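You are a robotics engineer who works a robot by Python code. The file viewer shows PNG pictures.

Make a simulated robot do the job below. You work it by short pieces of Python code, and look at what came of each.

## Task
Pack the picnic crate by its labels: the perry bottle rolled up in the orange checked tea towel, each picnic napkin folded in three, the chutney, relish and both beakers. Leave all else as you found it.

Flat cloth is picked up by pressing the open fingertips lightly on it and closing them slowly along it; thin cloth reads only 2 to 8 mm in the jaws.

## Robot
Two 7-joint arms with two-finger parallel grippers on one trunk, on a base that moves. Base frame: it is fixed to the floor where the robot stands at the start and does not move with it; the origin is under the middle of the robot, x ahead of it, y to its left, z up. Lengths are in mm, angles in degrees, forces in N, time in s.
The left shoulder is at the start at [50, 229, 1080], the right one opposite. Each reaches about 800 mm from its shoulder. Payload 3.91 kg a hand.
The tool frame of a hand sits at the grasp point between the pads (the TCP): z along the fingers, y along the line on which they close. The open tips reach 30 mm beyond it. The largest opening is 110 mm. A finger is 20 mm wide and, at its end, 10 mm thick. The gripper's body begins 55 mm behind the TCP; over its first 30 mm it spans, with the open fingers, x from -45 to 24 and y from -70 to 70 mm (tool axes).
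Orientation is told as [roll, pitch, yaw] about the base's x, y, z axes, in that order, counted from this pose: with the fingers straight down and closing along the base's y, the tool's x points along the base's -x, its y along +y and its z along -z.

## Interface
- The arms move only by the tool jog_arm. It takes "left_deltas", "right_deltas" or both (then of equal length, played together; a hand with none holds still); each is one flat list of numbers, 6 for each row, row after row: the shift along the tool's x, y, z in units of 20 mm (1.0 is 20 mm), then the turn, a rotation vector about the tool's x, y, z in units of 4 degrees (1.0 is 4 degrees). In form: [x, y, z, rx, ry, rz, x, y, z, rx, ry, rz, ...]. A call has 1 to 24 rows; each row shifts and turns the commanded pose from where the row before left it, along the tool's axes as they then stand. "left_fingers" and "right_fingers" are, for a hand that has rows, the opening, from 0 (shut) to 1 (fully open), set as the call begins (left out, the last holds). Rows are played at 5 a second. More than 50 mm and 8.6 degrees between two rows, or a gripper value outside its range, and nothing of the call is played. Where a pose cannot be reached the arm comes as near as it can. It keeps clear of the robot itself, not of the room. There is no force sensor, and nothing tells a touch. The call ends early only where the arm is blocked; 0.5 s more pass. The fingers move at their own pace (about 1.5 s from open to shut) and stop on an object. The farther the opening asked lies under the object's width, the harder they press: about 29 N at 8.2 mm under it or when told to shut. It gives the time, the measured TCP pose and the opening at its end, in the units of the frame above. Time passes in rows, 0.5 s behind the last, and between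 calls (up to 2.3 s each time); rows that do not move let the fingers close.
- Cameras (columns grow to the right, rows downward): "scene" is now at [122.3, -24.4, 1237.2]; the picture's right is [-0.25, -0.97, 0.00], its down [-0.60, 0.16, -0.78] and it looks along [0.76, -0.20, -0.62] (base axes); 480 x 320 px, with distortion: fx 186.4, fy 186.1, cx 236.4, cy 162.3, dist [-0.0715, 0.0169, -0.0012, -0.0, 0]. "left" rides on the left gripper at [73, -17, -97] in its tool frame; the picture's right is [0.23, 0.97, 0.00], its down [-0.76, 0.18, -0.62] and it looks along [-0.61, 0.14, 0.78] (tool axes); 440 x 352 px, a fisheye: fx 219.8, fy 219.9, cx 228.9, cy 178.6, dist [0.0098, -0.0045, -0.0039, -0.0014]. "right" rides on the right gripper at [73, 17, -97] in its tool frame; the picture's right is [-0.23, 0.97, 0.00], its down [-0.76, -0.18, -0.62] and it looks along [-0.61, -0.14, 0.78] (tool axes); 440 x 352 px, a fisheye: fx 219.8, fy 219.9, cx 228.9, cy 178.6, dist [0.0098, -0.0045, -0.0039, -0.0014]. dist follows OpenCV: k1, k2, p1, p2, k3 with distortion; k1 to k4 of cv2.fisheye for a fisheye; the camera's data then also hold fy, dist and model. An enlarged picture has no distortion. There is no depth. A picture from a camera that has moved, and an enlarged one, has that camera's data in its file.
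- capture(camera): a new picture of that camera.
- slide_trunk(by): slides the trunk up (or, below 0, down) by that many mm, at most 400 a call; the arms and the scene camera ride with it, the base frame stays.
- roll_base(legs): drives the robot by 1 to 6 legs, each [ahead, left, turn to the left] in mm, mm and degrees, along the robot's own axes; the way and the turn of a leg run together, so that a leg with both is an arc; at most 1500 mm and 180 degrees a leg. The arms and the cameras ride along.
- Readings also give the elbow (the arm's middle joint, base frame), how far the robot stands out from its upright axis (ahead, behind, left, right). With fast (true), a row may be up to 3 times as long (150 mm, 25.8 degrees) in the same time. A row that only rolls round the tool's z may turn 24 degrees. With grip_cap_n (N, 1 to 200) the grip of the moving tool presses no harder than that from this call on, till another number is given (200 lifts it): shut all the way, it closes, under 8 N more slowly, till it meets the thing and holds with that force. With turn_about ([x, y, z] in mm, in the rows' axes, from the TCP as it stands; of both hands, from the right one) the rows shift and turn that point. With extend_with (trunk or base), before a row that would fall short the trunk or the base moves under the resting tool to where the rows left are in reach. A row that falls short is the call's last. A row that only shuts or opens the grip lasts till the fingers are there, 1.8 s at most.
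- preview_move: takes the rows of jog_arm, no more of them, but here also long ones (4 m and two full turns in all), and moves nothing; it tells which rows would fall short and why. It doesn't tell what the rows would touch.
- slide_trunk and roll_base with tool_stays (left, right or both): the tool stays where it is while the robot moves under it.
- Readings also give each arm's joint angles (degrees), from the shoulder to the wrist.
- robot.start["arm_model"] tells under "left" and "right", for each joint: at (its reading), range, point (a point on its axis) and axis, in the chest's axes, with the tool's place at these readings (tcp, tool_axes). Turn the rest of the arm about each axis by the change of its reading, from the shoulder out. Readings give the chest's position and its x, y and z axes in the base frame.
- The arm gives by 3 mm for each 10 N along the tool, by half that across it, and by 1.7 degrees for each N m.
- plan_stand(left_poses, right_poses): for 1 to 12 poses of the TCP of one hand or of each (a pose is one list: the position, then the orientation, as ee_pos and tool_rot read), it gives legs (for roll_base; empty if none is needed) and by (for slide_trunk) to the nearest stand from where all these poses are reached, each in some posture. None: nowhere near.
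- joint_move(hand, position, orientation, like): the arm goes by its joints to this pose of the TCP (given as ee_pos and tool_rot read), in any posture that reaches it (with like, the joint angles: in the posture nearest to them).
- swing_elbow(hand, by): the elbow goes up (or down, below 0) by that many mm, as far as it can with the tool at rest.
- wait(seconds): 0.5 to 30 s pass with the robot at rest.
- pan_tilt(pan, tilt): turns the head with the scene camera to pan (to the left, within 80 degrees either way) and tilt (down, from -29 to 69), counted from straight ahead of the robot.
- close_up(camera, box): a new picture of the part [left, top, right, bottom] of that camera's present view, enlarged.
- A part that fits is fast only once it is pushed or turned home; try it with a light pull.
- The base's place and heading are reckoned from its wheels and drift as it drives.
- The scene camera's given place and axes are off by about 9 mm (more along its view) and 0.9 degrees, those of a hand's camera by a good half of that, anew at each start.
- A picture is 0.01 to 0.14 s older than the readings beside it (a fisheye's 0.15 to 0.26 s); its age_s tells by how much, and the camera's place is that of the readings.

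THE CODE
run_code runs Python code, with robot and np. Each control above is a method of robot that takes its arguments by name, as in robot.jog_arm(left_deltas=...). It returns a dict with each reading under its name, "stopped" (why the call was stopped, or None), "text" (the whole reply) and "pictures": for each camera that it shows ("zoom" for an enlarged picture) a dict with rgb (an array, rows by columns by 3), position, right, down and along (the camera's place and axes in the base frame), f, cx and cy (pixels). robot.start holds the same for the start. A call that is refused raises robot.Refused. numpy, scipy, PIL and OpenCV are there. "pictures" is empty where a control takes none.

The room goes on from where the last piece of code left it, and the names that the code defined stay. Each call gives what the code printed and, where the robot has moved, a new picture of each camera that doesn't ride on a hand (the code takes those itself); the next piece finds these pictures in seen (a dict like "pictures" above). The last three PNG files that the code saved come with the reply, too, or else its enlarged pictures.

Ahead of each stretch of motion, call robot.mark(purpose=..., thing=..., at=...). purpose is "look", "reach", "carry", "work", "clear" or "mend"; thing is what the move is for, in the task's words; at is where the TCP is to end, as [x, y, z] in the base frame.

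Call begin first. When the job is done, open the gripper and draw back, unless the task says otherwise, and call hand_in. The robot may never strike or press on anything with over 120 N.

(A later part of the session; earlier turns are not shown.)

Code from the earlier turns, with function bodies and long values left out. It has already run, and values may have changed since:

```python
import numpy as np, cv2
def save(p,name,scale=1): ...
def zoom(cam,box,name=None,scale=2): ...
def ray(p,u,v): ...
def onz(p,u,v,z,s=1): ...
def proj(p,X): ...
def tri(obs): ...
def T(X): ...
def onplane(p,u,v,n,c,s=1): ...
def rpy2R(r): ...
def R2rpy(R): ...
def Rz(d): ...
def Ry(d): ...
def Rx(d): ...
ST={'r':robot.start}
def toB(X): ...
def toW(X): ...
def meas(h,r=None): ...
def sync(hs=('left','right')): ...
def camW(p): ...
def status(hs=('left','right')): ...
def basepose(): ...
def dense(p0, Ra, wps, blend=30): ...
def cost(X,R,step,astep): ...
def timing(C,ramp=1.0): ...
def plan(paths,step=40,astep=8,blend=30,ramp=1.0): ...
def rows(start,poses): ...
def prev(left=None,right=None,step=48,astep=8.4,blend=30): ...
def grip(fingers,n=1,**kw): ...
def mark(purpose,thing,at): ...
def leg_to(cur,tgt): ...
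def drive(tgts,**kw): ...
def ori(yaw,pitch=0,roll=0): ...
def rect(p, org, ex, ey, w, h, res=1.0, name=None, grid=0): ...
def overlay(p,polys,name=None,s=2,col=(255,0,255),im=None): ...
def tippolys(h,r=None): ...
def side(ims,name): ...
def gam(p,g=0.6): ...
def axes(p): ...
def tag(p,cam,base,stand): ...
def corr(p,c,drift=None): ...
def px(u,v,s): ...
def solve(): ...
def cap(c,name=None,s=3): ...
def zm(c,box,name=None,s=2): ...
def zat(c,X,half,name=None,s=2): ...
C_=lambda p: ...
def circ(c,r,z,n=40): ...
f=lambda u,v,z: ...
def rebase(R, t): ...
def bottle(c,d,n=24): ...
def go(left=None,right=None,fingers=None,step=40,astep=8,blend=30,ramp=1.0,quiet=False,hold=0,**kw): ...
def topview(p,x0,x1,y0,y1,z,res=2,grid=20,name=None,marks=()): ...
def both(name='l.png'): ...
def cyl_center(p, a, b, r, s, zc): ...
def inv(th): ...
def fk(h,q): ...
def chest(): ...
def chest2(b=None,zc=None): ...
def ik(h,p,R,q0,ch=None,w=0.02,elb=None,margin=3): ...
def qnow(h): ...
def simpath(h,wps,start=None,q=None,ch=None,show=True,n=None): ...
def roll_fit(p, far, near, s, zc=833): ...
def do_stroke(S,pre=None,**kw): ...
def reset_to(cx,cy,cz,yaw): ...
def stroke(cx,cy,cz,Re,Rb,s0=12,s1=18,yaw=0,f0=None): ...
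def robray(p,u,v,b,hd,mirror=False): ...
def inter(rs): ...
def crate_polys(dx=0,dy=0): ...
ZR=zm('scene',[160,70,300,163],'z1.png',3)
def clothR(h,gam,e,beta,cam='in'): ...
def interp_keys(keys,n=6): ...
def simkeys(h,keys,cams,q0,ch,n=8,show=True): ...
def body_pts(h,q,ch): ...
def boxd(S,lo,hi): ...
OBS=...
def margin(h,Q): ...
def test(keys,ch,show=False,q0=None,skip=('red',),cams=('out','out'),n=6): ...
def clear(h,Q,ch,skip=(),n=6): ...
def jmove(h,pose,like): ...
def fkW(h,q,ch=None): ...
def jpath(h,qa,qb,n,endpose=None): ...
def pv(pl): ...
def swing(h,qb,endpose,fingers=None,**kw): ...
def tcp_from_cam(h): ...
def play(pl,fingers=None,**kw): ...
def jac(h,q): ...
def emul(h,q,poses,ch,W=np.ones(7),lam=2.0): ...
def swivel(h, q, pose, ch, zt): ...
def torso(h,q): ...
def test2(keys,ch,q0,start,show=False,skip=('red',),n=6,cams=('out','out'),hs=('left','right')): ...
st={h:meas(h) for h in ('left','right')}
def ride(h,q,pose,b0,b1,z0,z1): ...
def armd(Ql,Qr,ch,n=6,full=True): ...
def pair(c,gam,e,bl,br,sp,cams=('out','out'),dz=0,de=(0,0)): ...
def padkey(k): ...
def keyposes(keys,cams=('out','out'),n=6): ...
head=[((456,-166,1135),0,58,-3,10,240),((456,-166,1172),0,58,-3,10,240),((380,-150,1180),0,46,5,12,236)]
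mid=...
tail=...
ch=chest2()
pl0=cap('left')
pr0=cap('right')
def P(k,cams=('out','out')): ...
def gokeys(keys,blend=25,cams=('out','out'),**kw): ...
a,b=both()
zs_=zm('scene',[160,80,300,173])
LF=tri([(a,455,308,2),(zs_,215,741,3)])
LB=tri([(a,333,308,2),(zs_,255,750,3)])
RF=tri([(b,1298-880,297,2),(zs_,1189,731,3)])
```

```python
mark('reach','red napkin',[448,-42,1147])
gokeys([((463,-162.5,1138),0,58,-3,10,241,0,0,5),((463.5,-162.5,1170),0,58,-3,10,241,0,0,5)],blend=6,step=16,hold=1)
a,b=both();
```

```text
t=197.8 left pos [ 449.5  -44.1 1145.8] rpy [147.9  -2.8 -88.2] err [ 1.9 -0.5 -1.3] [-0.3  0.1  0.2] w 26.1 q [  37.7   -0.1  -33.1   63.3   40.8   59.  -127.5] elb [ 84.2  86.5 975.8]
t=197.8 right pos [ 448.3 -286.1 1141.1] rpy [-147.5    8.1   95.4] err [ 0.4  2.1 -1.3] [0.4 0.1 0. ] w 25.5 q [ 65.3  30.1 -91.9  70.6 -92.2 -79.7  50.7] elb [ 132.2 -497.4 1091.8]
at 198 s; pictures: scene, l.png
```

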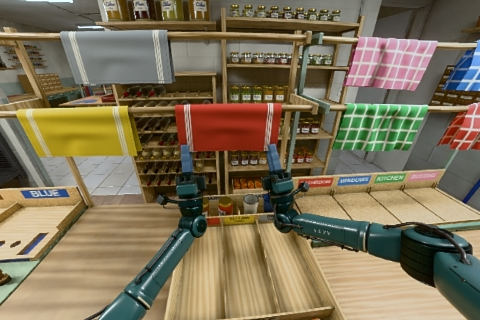

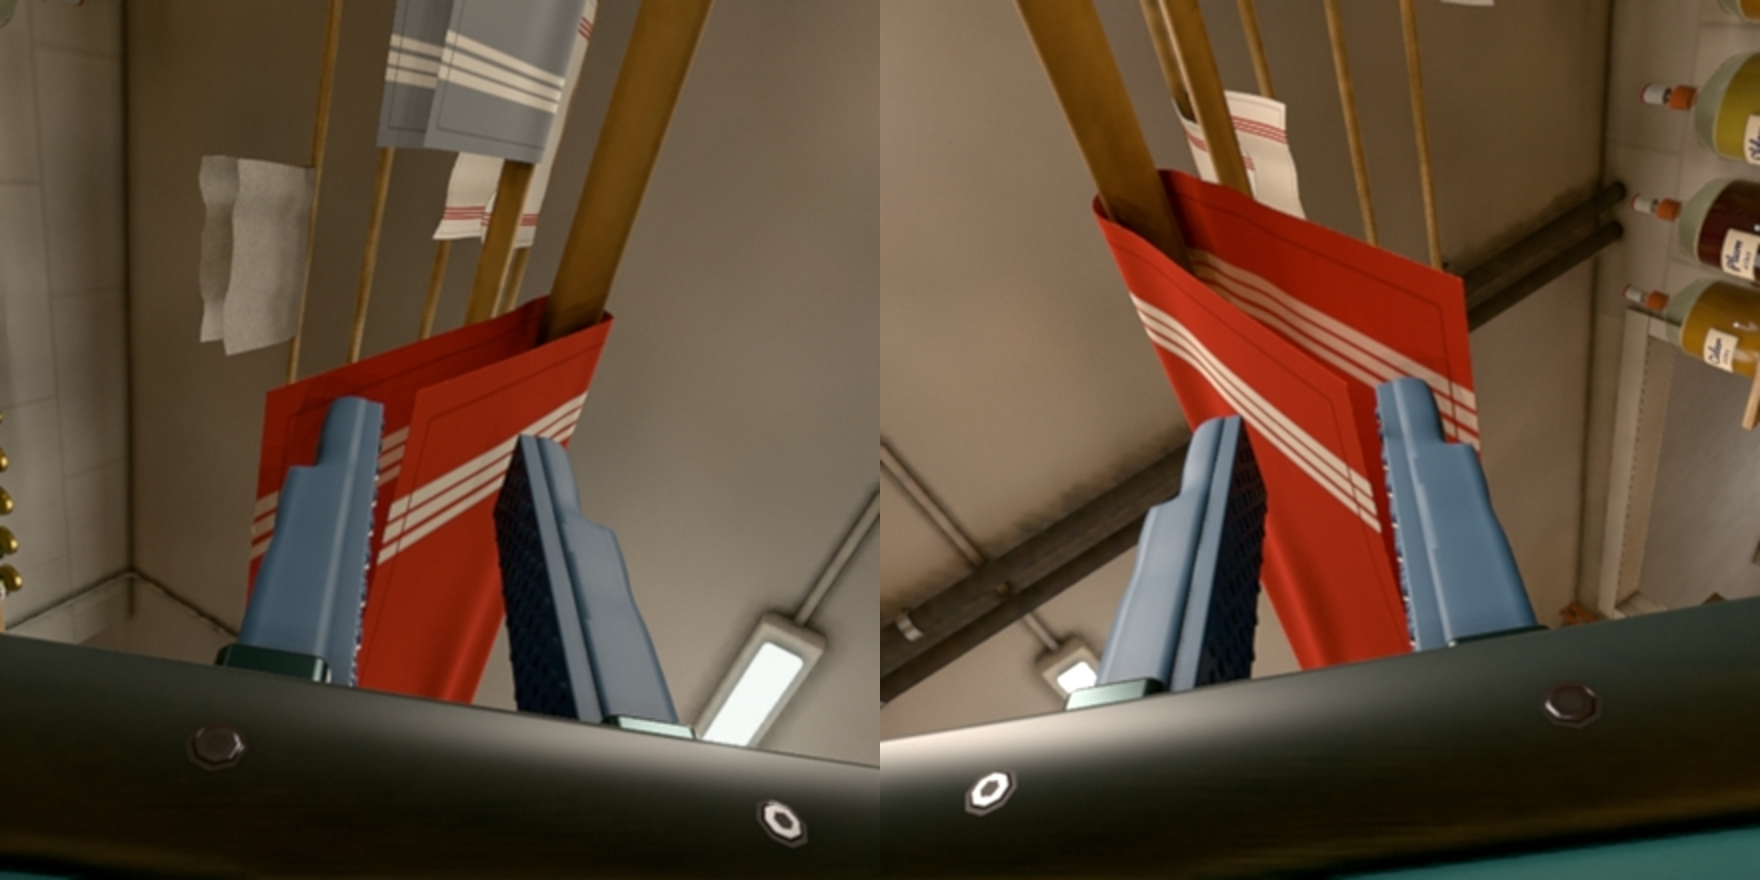

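```python
mark('reach','red napkin',(463.5,-162.5,1170))
r=grip({'left':0,'right':0},n=2)
status()
both()
import inspect
```

```text
t=198.7 left pos [ 449.5  -44.1 1145.8] rpy [148.   -2.9 -88.2] err [ 1.9 -0.5 -1.3] [-0.4 -0.   0.2] w 1.5 q [  37.7   -0.2  -33.    63.2   40.8   59.  -127.4] elb [ 84.5  86.5 974.1]
t=198.7 right pos [ 448.3 -286.1 1141. ] rpy [-147.5    8.1   95.4] err [ 0.4  2.1 -1.4] [0.4 0.1 0. ] w 1.9 q [ 65.3  30.1 -91.8  70.6 -92.2 -79.7  50.7] elb [ 132.2 -497.4 1091.8]
t=198.7 left pos [ 449.5  -44.1 1145.8] rpy [148.   -2.9 -88.2] err [ 1.9 -0.5 -1.3] [-0.4 -0.   0.2] w 1.5 q [  37.7   -0.2  -33.    63.2   40.8   59.  -127.4] elb [ 84.5  86.5 974.1]
t=198.7 right pos [ 448.3 -286.1 1141. ] rpy [-147.5    8.1   95.4] err [ 0.4  2.1 -1.4] [0.4 0.1 0. ] w 1.9 q [ 65.3  30.1 -91.8  70.6 -92.2 -79.7  50.7] elb [ 132.2 -497.4 1091.8]
at 199 s; pictures: scene, l.png
```

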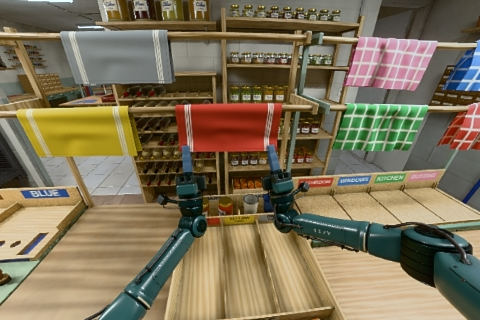

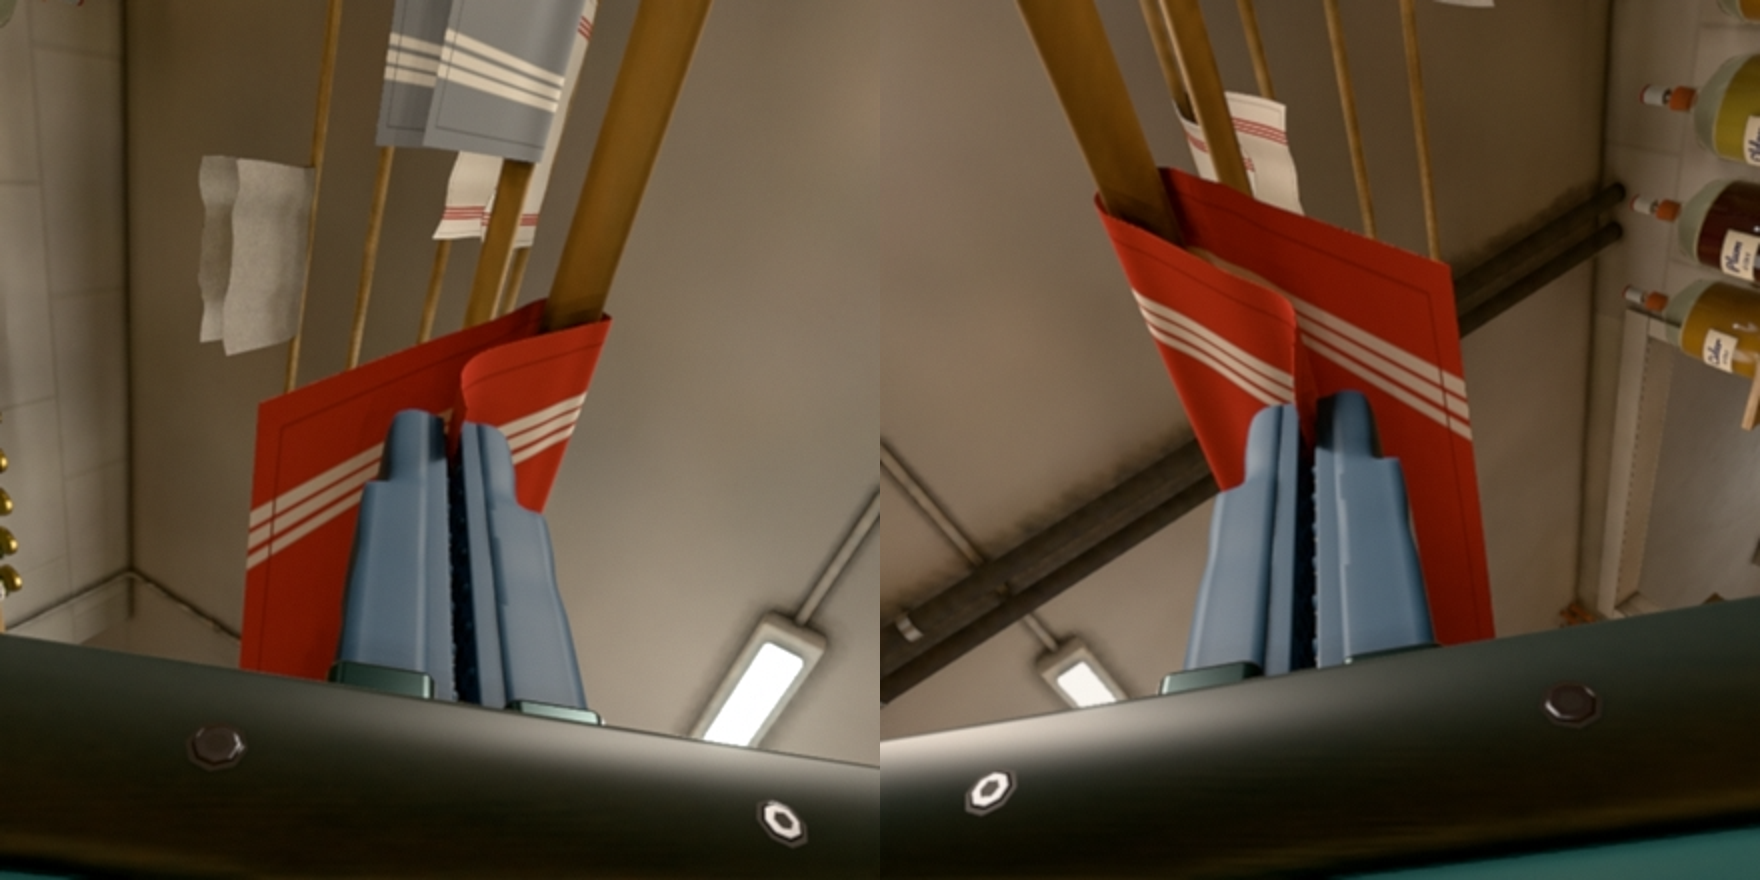

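```python
print(head);print(mid);print(tail)
pullk=[((380,-150,1180),0,46,5,12,237),((280,-125,1170),-6,35,18,16,234)]
flipk=[((385,-120,1155),-12,0,28,24,232),((385,-120,1145),-15,-35,24,24,232),((330,-110,1135),-28,-68,2,20,232),((310,-65,1130),-60,-85,-20,18,232,0,-8),((310,-30,1125),-90,-90,-36,16,236,4,-16)]
zk=[((328,-26,1100),-90,-90,-36,16,240,4,-16),((328,-26,1064),-90,-90,-32,14,240,4,-14),((328,-114,975),-90,-90,-24,12,240,0,-8),((328,-26,885),-90,-90,-20,12,240,0,-8),((328,-95,820),-90,-100,-20,12,240)]
QQ=test2(pullk+flipk+zk,chest2(),{h:qnow(h) for h in ('left','right')},{h:meas(h) for h in ('left','right')},show=True)
```

```text
[((456, -166, 1135), 0, 58, -3, 10, 240), ((456, -166, 1172), 0, 58, -3, 10, 240), ((380, -150, 1180), 0, 46, 5, 12, 236)]
[((280, -125, 1170), -6, 35, 18, 16, 232), ((385, -120, 1155), -12, 0, 28, 24, 232), ((385, -120, 1145), -15, -35, 24, 24, 232), ((330, -110, 1135), -28, -68, 2, 20, 232), ((310, -65, 1130), -60, -85, -20, 18, 232, 0, -8)]
[((310, -30, 1125), -90, -90, -36, 16, 236, 4, -16), ((328, -26, 1100), -90, -90, -36, 16, 240, 4, -16), ((328, -26, 1064), -90, -90, -32, 14, 240, 4, -14), ((328, -114, 975), -90, -90, -24, 12, 240, 0, -8), ((328, -26, 885), -90, -90, -20, 12, 240, 0, -8), ((328, -95, 820), -90, -100, -20, 12, 240)]
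left err 0 jump 16 torso 39 margin [ 65.  22.  69.  14. 103.   2.  28.] {'rail': (14, 7.2, 13), 'wallL': (15, 10.0, 10), 'floor': (7, 11.0, 10), 'yel': (39, 4.7, 13)}
     0 [  16.    7.  -27.  103.   49.   29. -144.] [-18. 127. 918.]
     1 [  -1.   22.  -17.  130.   60.    5. -140.] [-107.  211.  921.]
     2 [  25.   12.   -2.  114.   56.  -55. -114.] [ 28. 165. 945.]
     3 [ 46.  16.  -9. 105.  50. -90. -85.] [ 111.  179. 1018.]
     4 [  72.   21.  -36.   91.   59. -113.  -71.] [ 165.  199. 1134.]
     5 [  84.   18.  -56.   81.   56. -113. -101.] [ 179.  181. 1189.]
     6 [  80.   26.  -60.   94.   52.  -95. -123.] [ 165.  217. 1171.]
     7 [  78.   25.  -61.   91.   50.  -91. -125.] [ 164.  216. 1161.]
     8 [  76.   25.  -62.   88.   51.  -89. -126.] [ 162.  214. 1148.]
     9 [  73.    8.  -69.   69.   48.  -87. -125.] [ 179.  122. 1127.]
     10 [  65.   19.  -70.   70.   49.  -79. -132.] [ 154.  181. 1088.]
     11 [  64.   -1.  -78.   48.   40.  -76. -130.] [ 161.   75. 1078.]
right err 0 jump 10 torso 45 margin [85. 23. 53.  8. 83.  3. 71.] {'wallL': (17, 10.0, 10), 'divB': (9, 11.0, 11), 'roll': (9, 11.0, 25), 'floor': (7, 11.0, 10)}
     0 [ 63.  46. -92. 106. -81. -73.  30.] [  88. -566. 1106.]
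     1 [ 56.  49. -94. 134. -72. -80.   2.] [  62. -580. 1088.]
     2 [ 70.  48. -81. 133. -13. -72.  -5.] [  93. -575. 1136.]
     3 [ 80.  44. -69. 127.  40. -81.  -9.] [ 117. -560. 1178.]
     4 [  84.   33.  -60.  121.   71. -105.   14.] [ 152. -511. 1194.]
     5 [  83.   15.  -57.  115.   80. -111.   64.] [ 184. -423. 1184.]
     6 [  83.    0.  -61.  109.   71. -108.  101.] [ 190. -343. 1180.]
     7 [  80.    1.  -64.  107.   68. -105.   98.] [ 189. -349. 1166.]
     8 [  77.    2.  -67.  106.   66. -103.   97.] [ 186. -351. 1149.]
     9 [  68.   17.  -74.  117.   62. -100.   92.] [ 164. -433. 1104.]
     10 [ 62.   3. -84.  99.  51. -90.  92.] [ 157. -355. 1067.]
     11 [ 56.  17. -88. 105.  45. -80.  89.] [ 132. -431. 1041.]
  arms (41, 6.8, (3, 23))
at 199 s; pictures: none, as the robot has not moved
```

```python
mark('carry','red napkin',(280,-125,1170))
r=gokeys(pullk,step=24,hold=3)
both()
p=zm('scene',[130,70,370,230],'z.png',4)
```

```text
t=201.5 left pos [ 270.     1.9 1154.4] rpy [ 123.5   10.1 -110.5] err [ 0.1 -1.1  0.8] [-0.   0.2  0.4] w 1.5 q [  -1.8   20.5  -16.4  130.    58.6    3.5 -139.9] elb [-105.4  204.6  916.6]
t=201.5 right pos [ 244.9 -245.4 1152.2] rpy [-124.3    9.    97.2] err [ 1.5  1.7 -1.3] [ 0.1 -0.3  0. ] w 1.9 q [ 56.3  48.5 -94.2 133.9 -72.2 -80.1   2.1] elb [  61.8 -577.9 1085. ]
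at 203 s; pictures: scene, l.png, z.png
```

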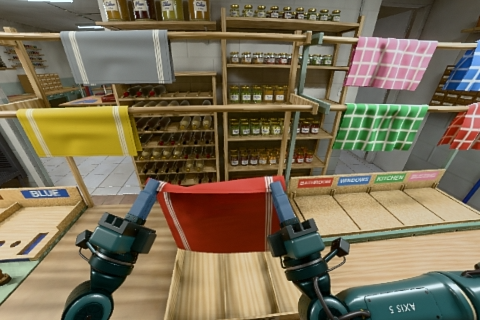

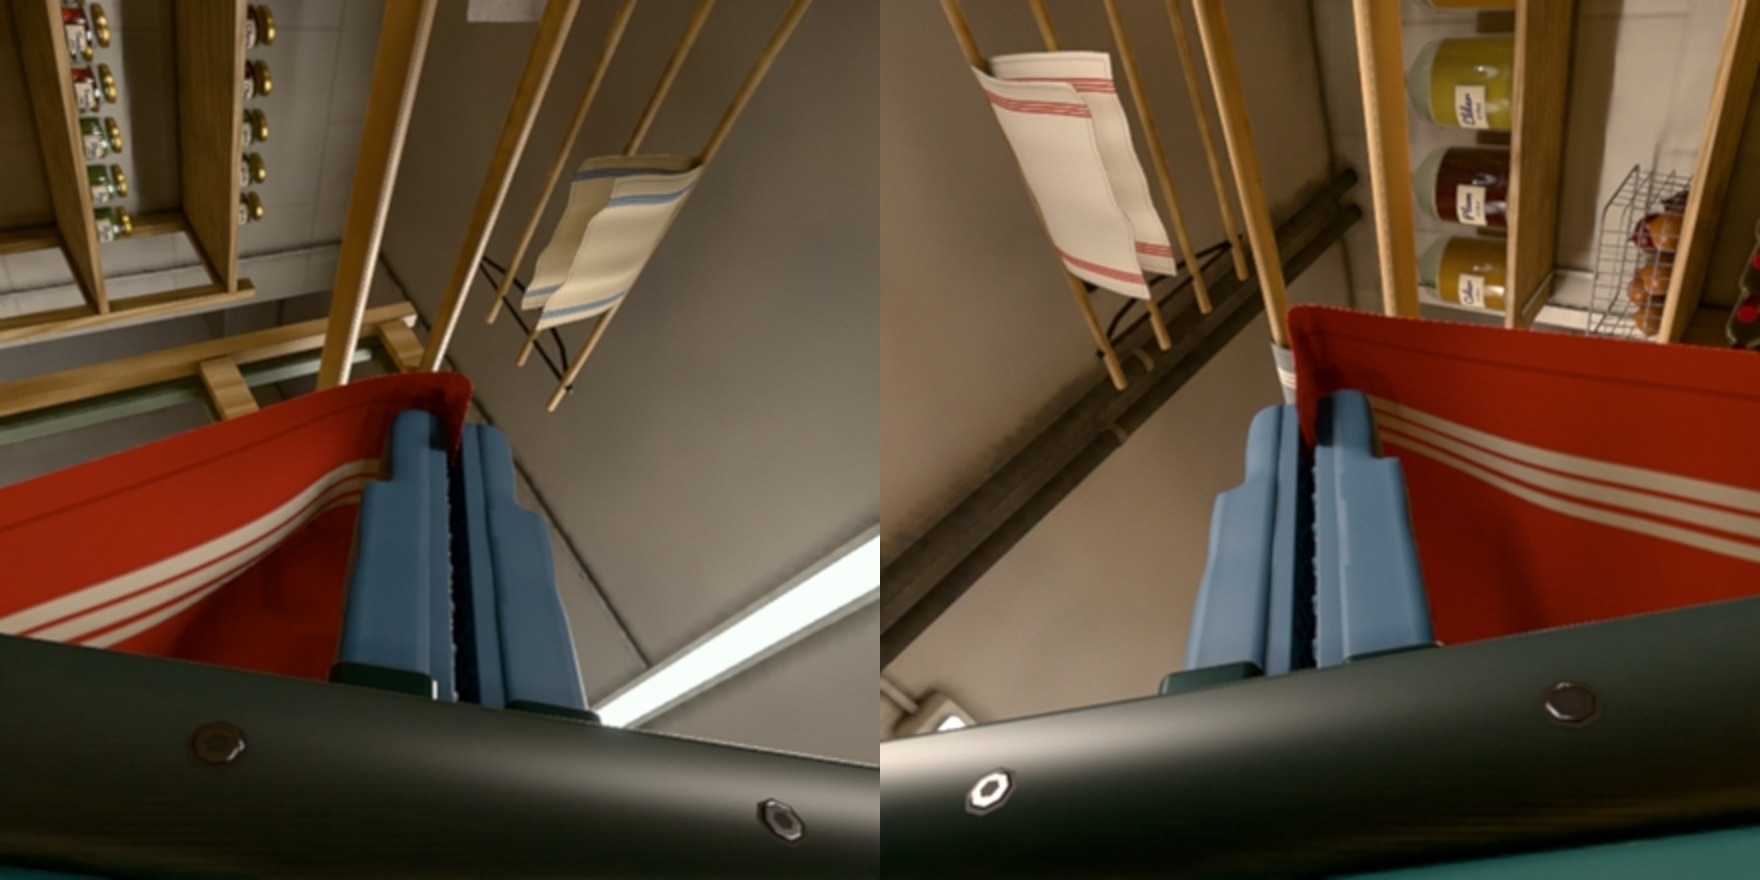

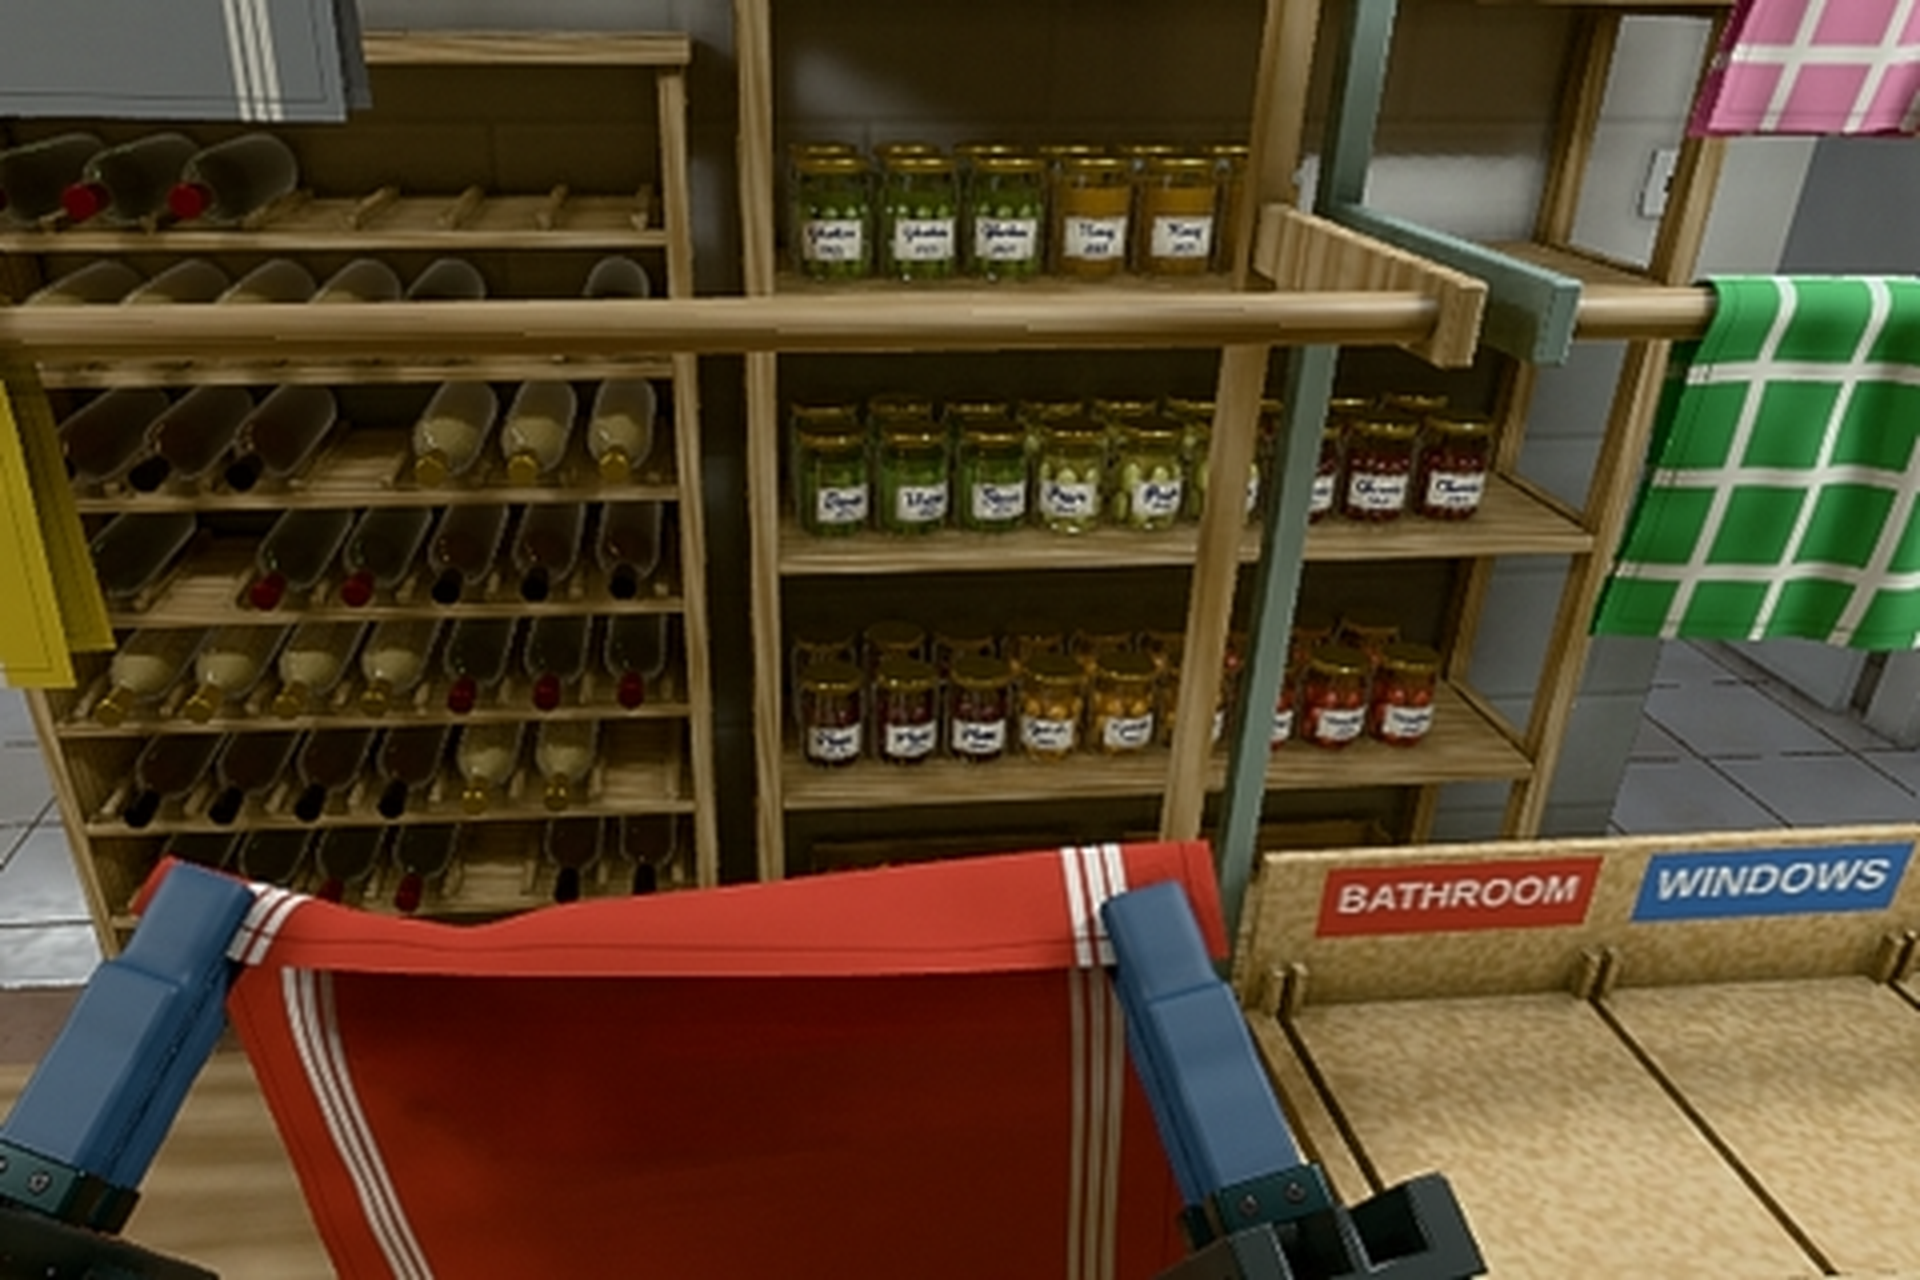

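```python
mark('carry','red napkin',(310,-30,1125))
ST['r']=robot.pan_tilt(pan=0,tilt=48)
r=gokeys(flipk,step=32,astep=7.5,hold=3)
both()
p=zm('scene',[110,50,350,290],'z.png',4)
```

```text
t=210.9 left pos [ 411.6  -29.  1148.2] rpy [   4.9   35.8 -177. ] err [ 1.3 -0.7 -1. ] [0.  0.1 0.1] w 1.5 q [  89.3   28.9  -71.6   94.1   60.1  -88.2 -118. ] elb [ 162.8  231.8 1209.2]
t=210.9 right pos [ 185.3  -35.5 1151.8] rpy [ 16.7 -15.6  -4.6] err [ 1.6  2.5 -0.9] [ 0.1 -0.2 -0.1] w 1.9 q [ 95.6   5.2 -72.  108.2  81.5 -94.1 104. ] elb [ 191.6 -368.2 1241.1]
at 212 s; pictures: scene, l.png, z.png
```

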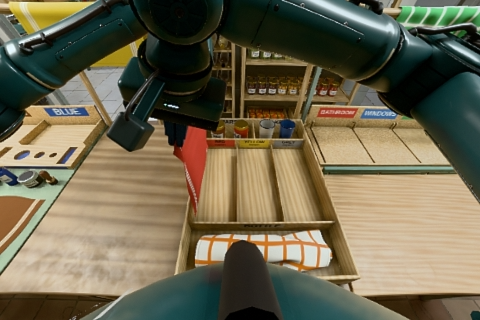

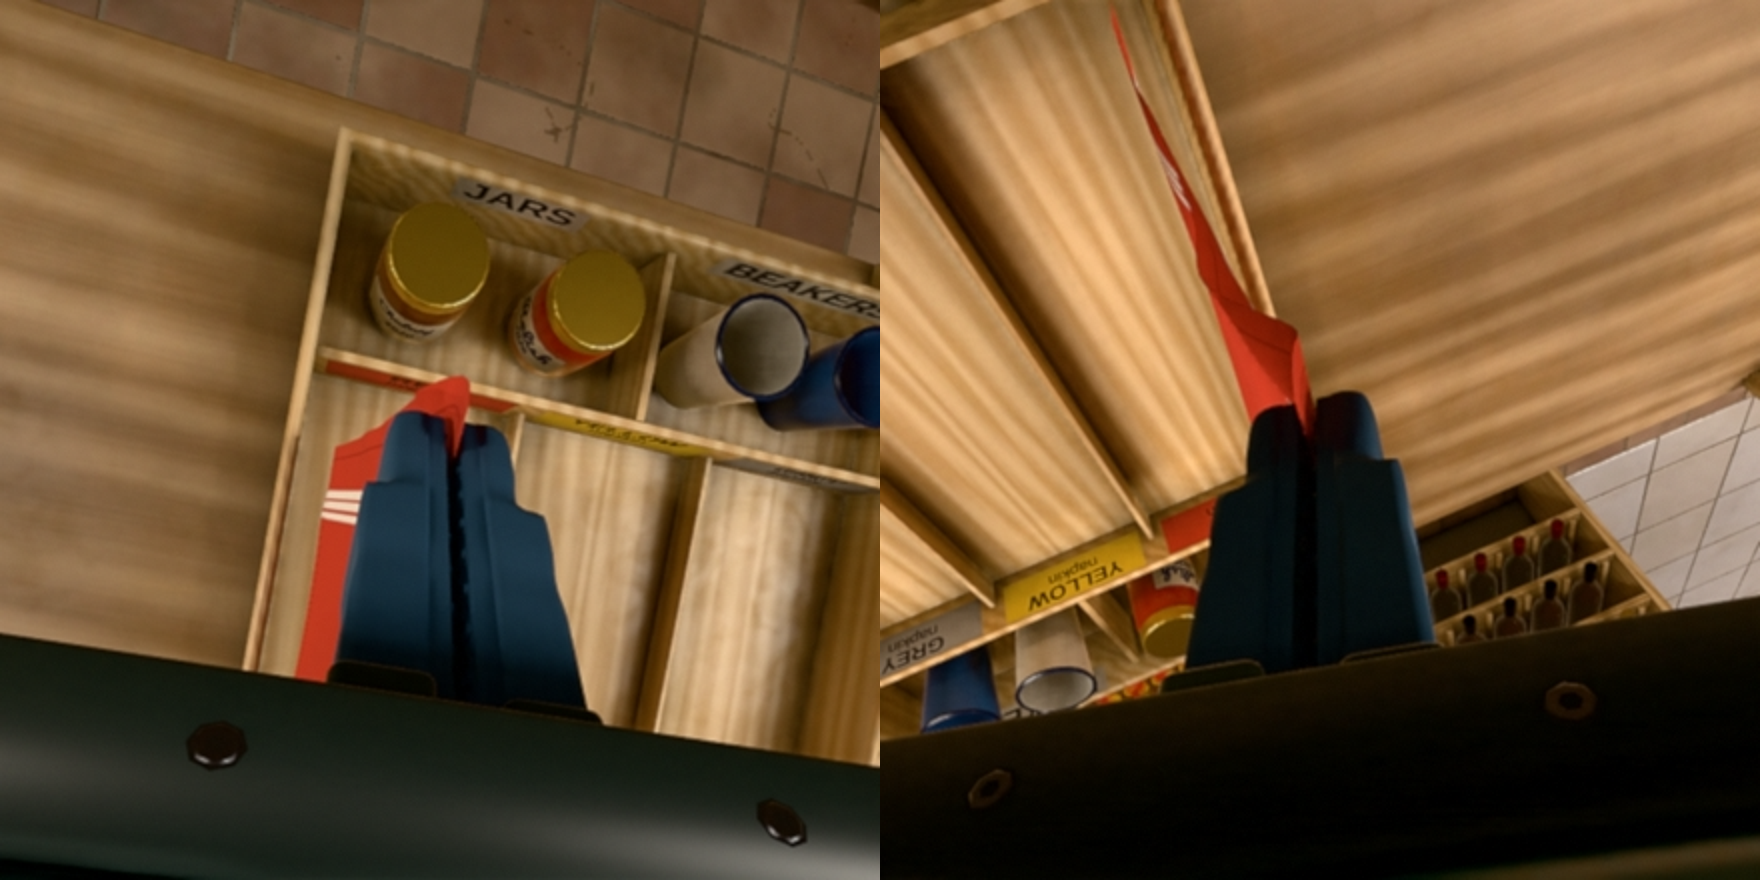

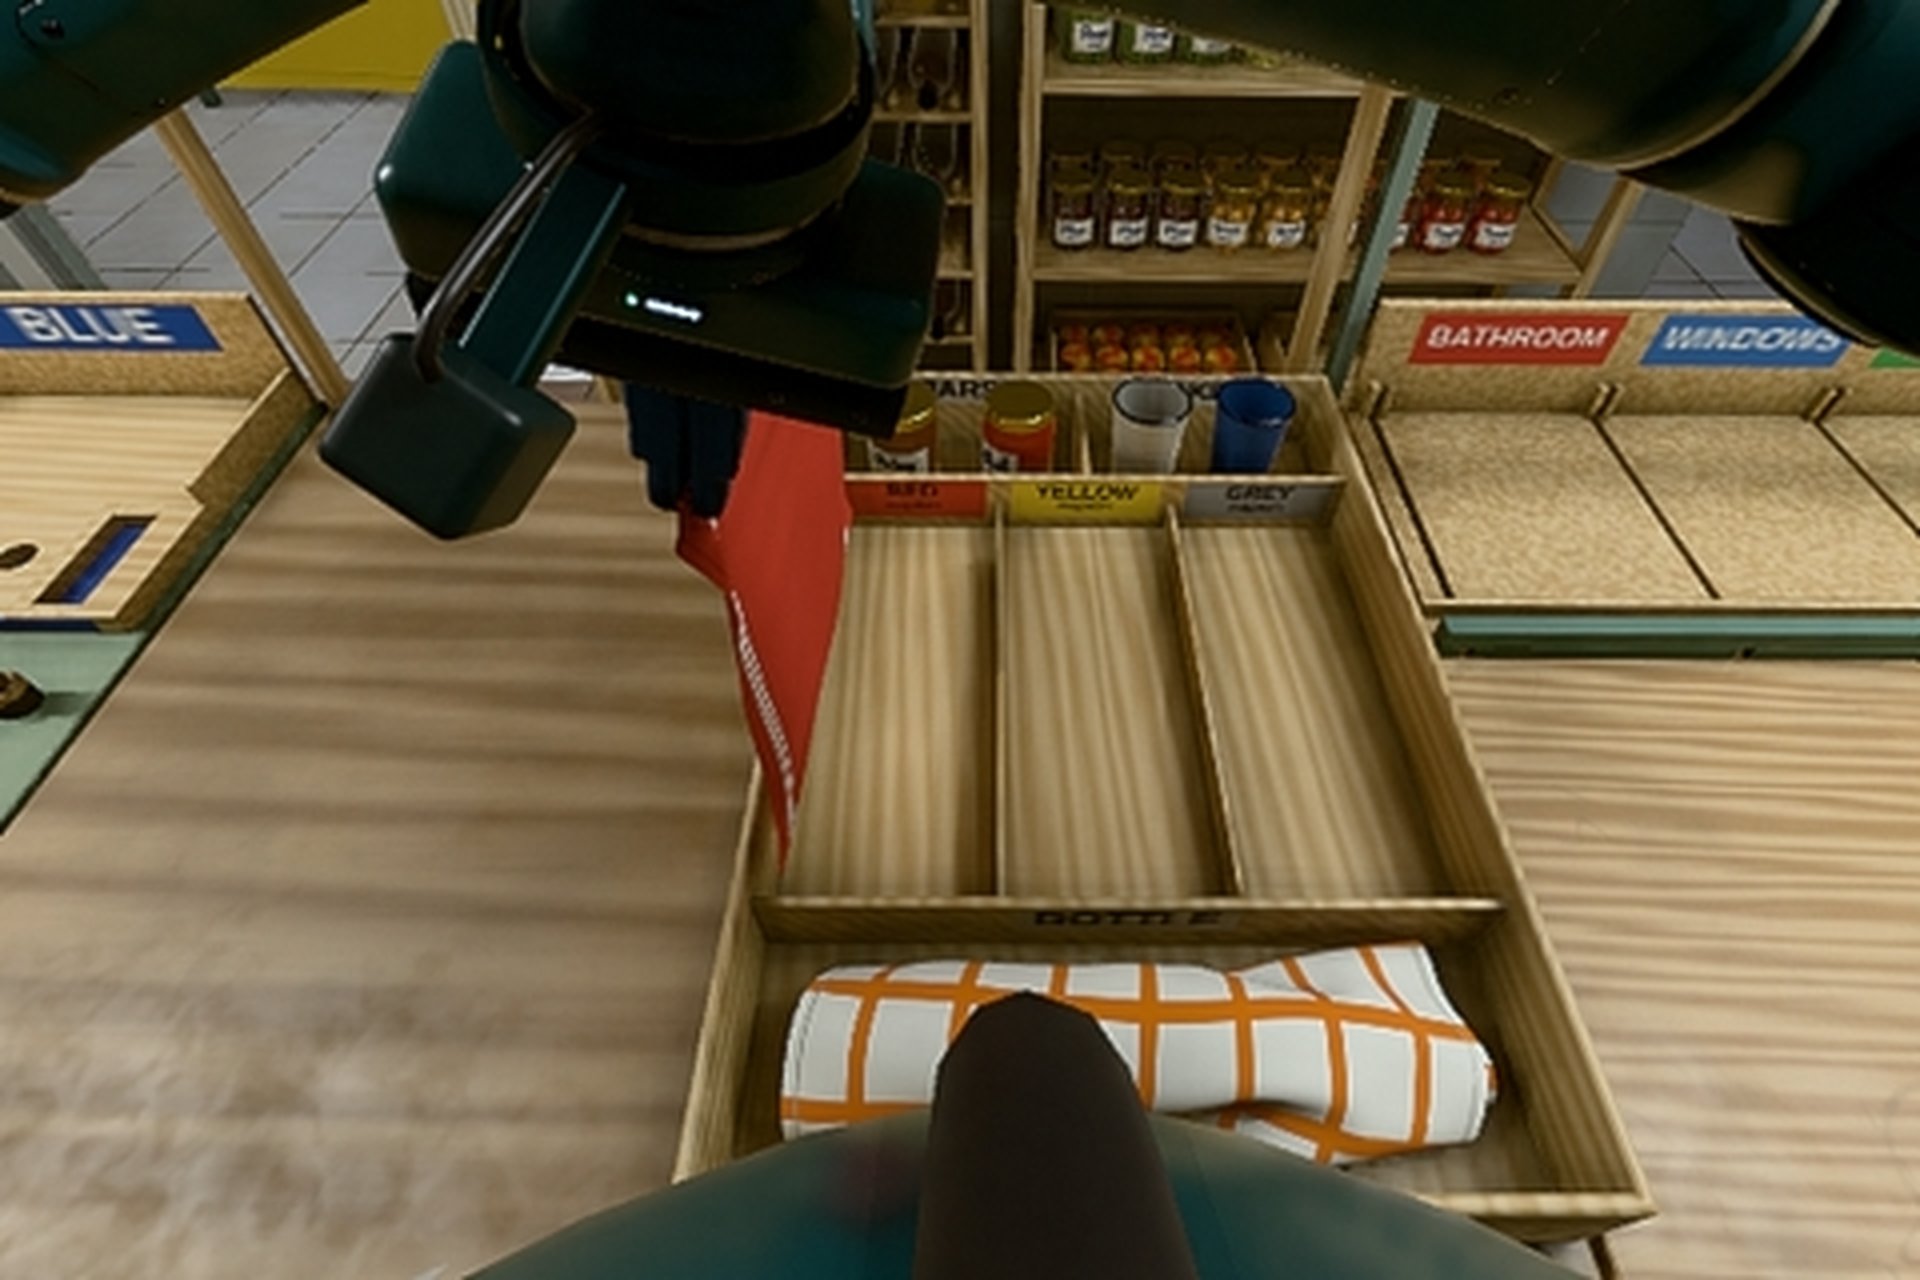

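```python
ps=p
pr=zm('right',[60,0,360,300],'r.png',2)
pl_=zm('left',[60,52,360,352],'l.png',2)
print(pr['rgb'].shape,ps['rgb'].shape)
```

```text
(440, 440, 3) (320, 480, 3)
at 216 s; pictures: r.png, l.png
```

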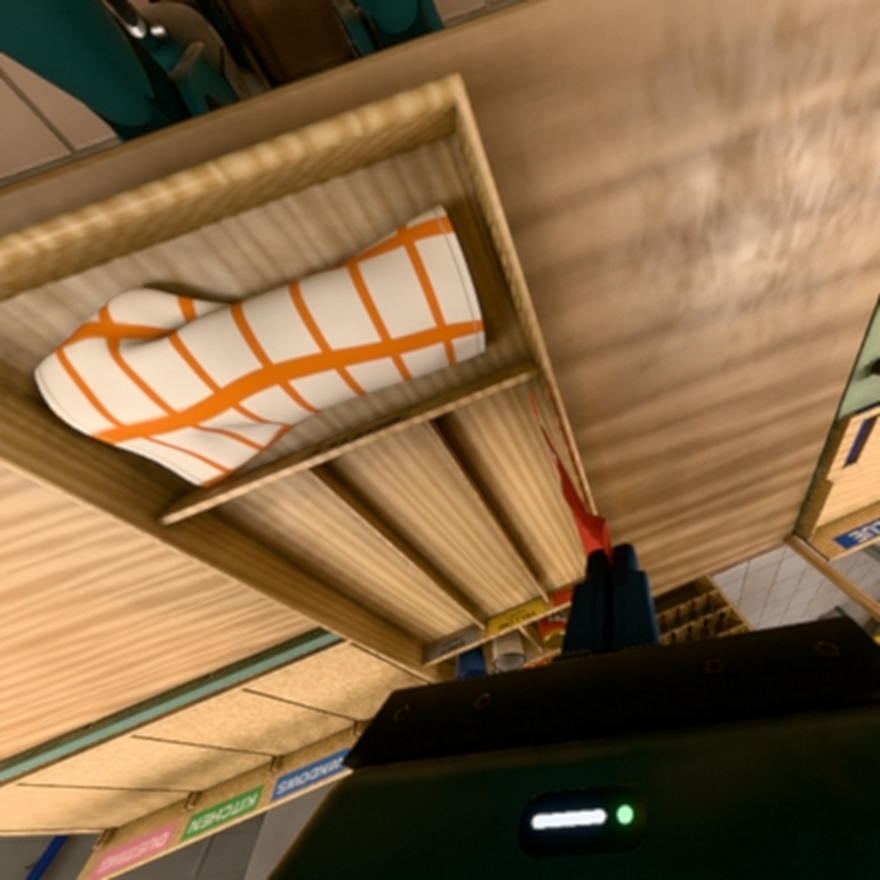

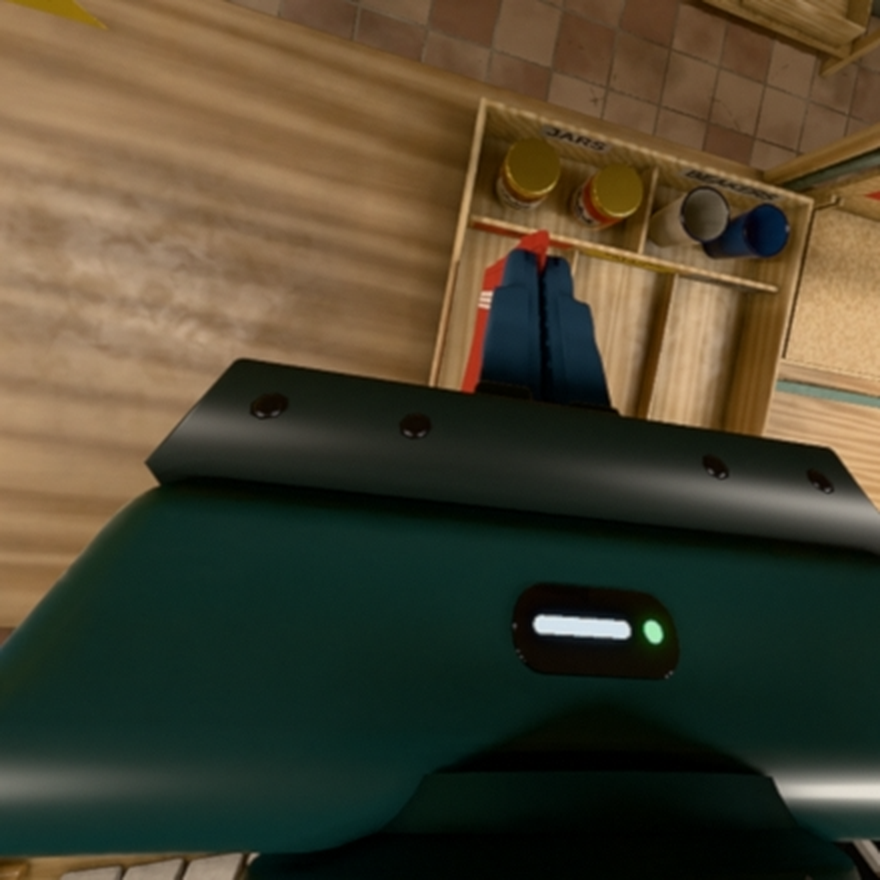

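```python
print(tri([(ps,783,872,4),(pr,529,392,2)]))
for z in (855,865,875): print(z,onz(ps,783,872,z,4).round(1),onz(ps,850,515,z,4).round(1),onz(ps,846,540,z,4).round(1))
a=zat('right',np.array([200,-30,865.]),40,'r.png',2)
b=zat('scene',np.array([310,-30,865.]),75,'z.png',3)
print(meas('left')[0]+30*meas('left')[1][:,2],meas('right')[0]+30*meas('right')[1][:,2])
```

```text
(array([179.6, -21.9, 871.6]), [1.1, 1.1])
855 [186.8 -17.2 855. ] [468.8 -25.1 855. ] [442.5 -24.8 855. ]
865 [182.  -19.6 865. ] [458.2 -27.2 865. ] [432.4 -27.  865. ]
875 [177.3 -21.9 875. ] [447.6 -29.4 875. ] [422.4 -29.2 875. ]
[ 429.2  -30.6 1124. ] [ 193.7  -27.5 1124.1]
at 219 s; pictures: r.png, z.png
```

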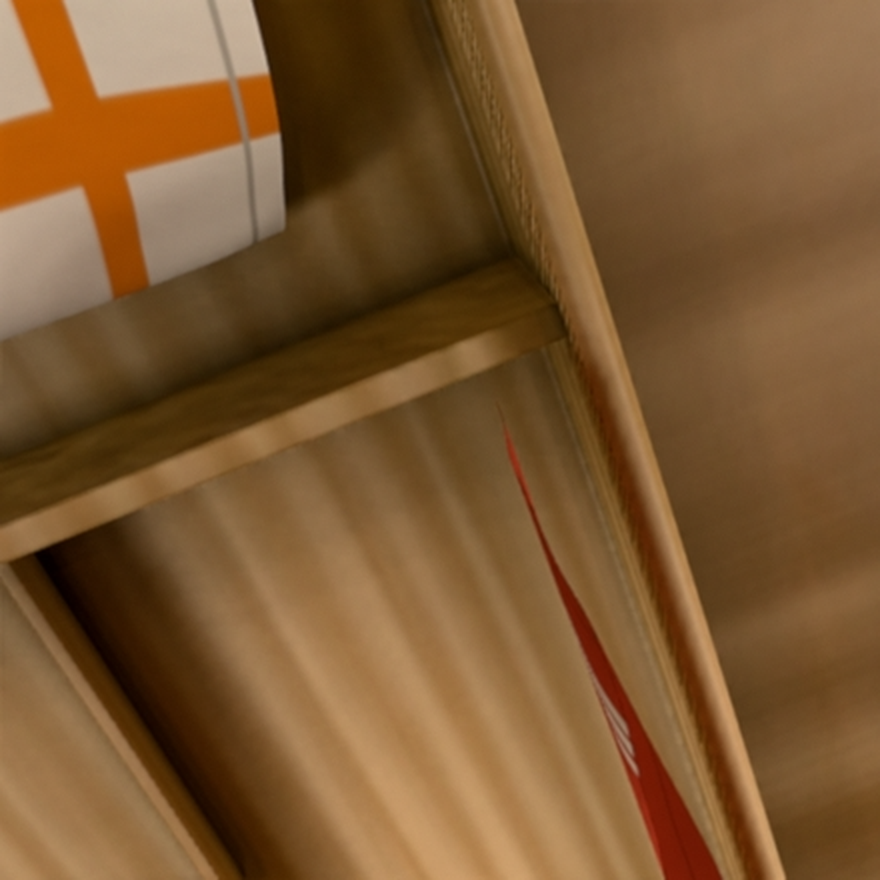

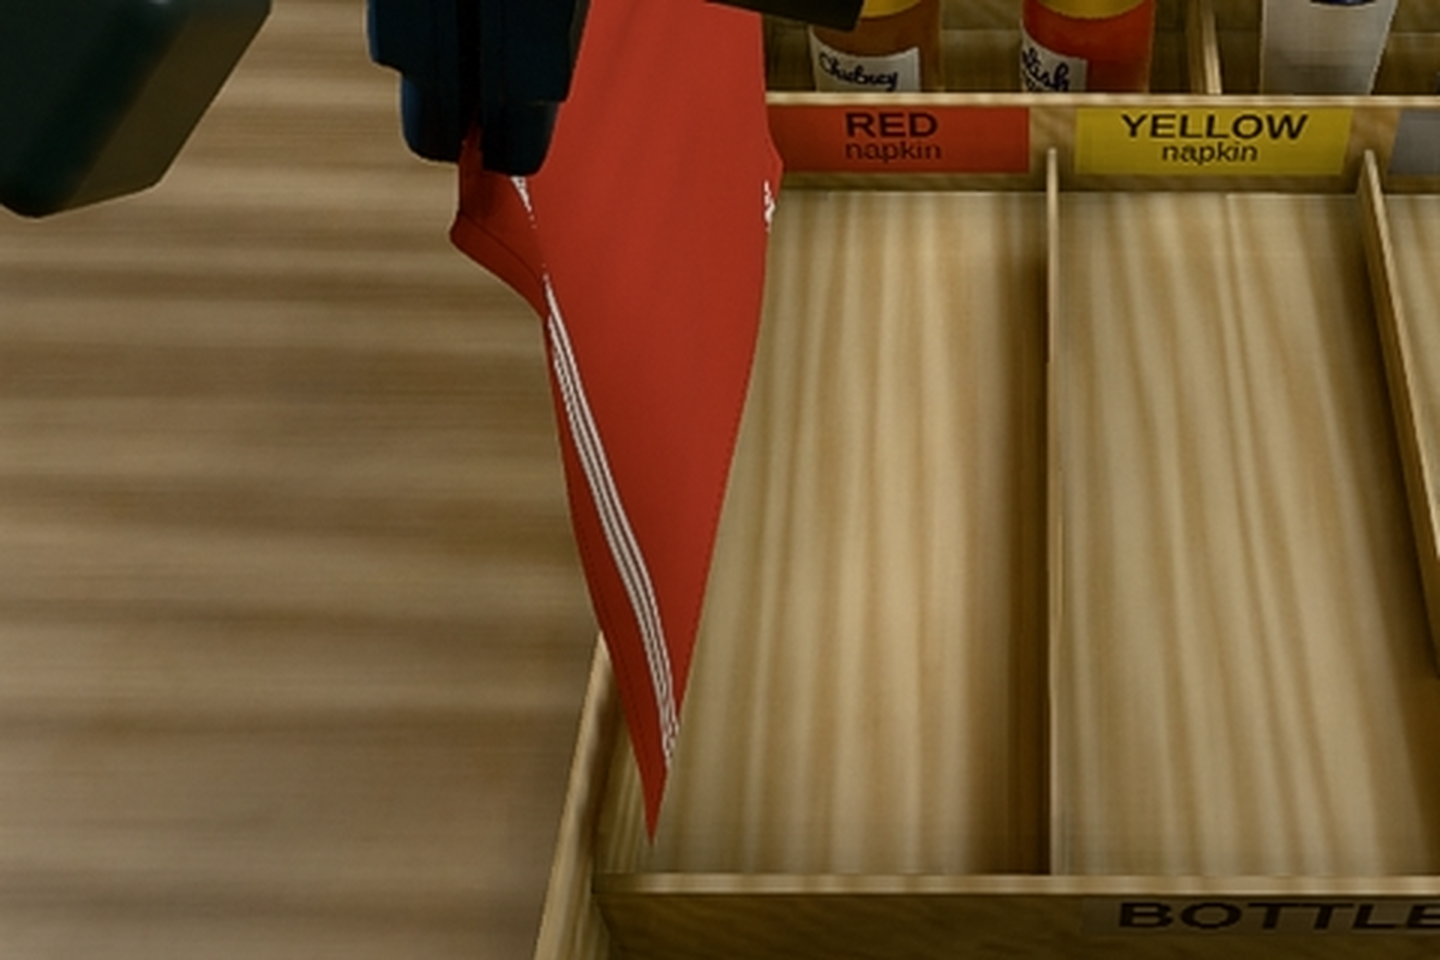

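```python
zk=[((331,-28,1092),-90,-90,-36,16,239,4,-16),((331,-28,1064),-90,-90,-32,14,240,4,-14),((331,-118,974),-90,-90,-24,12,240,0,-8),((331,-28,885),-90,-90,-20,12,240,0,-8),((331,-97,821),-90,-105,-20,12,240)]
QQ=test2(zk,chest2(),{h:qnow(h) for h in ('left','right')},{h:meas(h) for h in ('left','right')},show=True)
print(OBS)
```

```text
left err 0 jump 7 torso 34 margin [ 84.  18.  56.  40. 105.  32.  44.] {'rail': (15, 0.0, 13), 'wallL': (17, 3.0, 10), 'floor': (8, 4.0, 10)}
     0 [  86.   28.  -73.   90.   57.  -83. -120.] [ 163.  228. 1194.]
     1 [  84.   27.  -74.   87.   59.  -83. -122.] [ 164.  224. 1184.]
     2 [  80.    9.  -80.   68.   57.  -81. -121.] [ 186.  126. 1157.]
     3 [  72.   20.  -82.   70.   58.  -73. -128.] [ 165.  185. 1117.]
     4 [  70.   -5.  -91.   42.   50.  -74. -128.] [ 168.   53. 1099.]
right err 0 jump 4 torso 54 margin [78. 26. 47. 27. 86. 24. 70.] {'wallL': (18, 3.0, 10), 'divB': (12, 4.0, 11), 'roll': (6, 4.0, 25), 'floor': (8, 4.0, 10)}
     0 [ 92.   7. -75. 107.  78. -91. 102.] [ 191. -375. 1223.]
     1 [ 90.   6. -78. 106.  77. -90. 101.] [ 192. -372. 1210.]
     2 [ 82.  20. -86. 117.  71. -87.  97.] [ 177. -448. 1168.]
     3 [ 74.   3. -95.  99.  60. -81.  99.] [ 180. -357. 1120.]
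     4 [  67.   20. -100.  107.   50.  -66.   97.] [ 154. -448. 1087.]
  arms (48, 0.0, (3, 23))
{'rail': ([465, -430, 1261], [483, 470, 1279]), 'uprail': ([570, -430, 1438], [590, 470, 1458]), 'wallL': ([29, -5, 800], [624, 3, 873]), 'wallR': ([29, -411, 800], [624, -403, 873]), 'divB': ([166, -404, 800], [172, 0, 859]), 'back': ([504, -404, 800], [624, 0, 892]), 'roll': ([34, -404, 800], [166, 0, 882]), 'floor': ([0, -900, 700], [690, 900, 808]), 'red': ([459, -306, 1143], [485, -27, 1284]), 'yel': ([462, 88, 1146], [492, 374, 1284]), 'grey': ([572, -15, 1325], [592, 272, 1462])}
at 219 s; pictures: none, as the robot has not moved
```

```python
mark('work','red napkin',(331,-118,974))
r=gokeys(zk[:3],step=16,astep=5,blend=8,hold=2)
b=zat('scene',np.array([300,-70,860.]),70,'z.png',3)
a=zat('right',np.array([230,-70,830.]),75,'r.png',2)
```

```text
t=222.7 left pos [ 439.7 -119.6 1003.2] rpy [   0.    23.8 -179.7] err [ 0.9 -1.6  1.8] [-0.   0.2  0.3] w 1.5 q [  79.8    8.4  -79.7   67.6   57.   -81.6 -121. ] elb [ 187.5  123.3 1160. ]
t=222.7 right pos [ 207.4 -118.8 1001.9] rpy [  8.3 -11.8  -2. ] err [ 2.6  3.3 -1.2] [ 0.1  0.1 -0.3] w 1.9 q [ 82.1  19.7 -87.  115.7  70.8 -86.7  96.5] elb [ 175.4 -444.8 1170.4]
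at 224 s; pictures: scene, z.png, r.png
```

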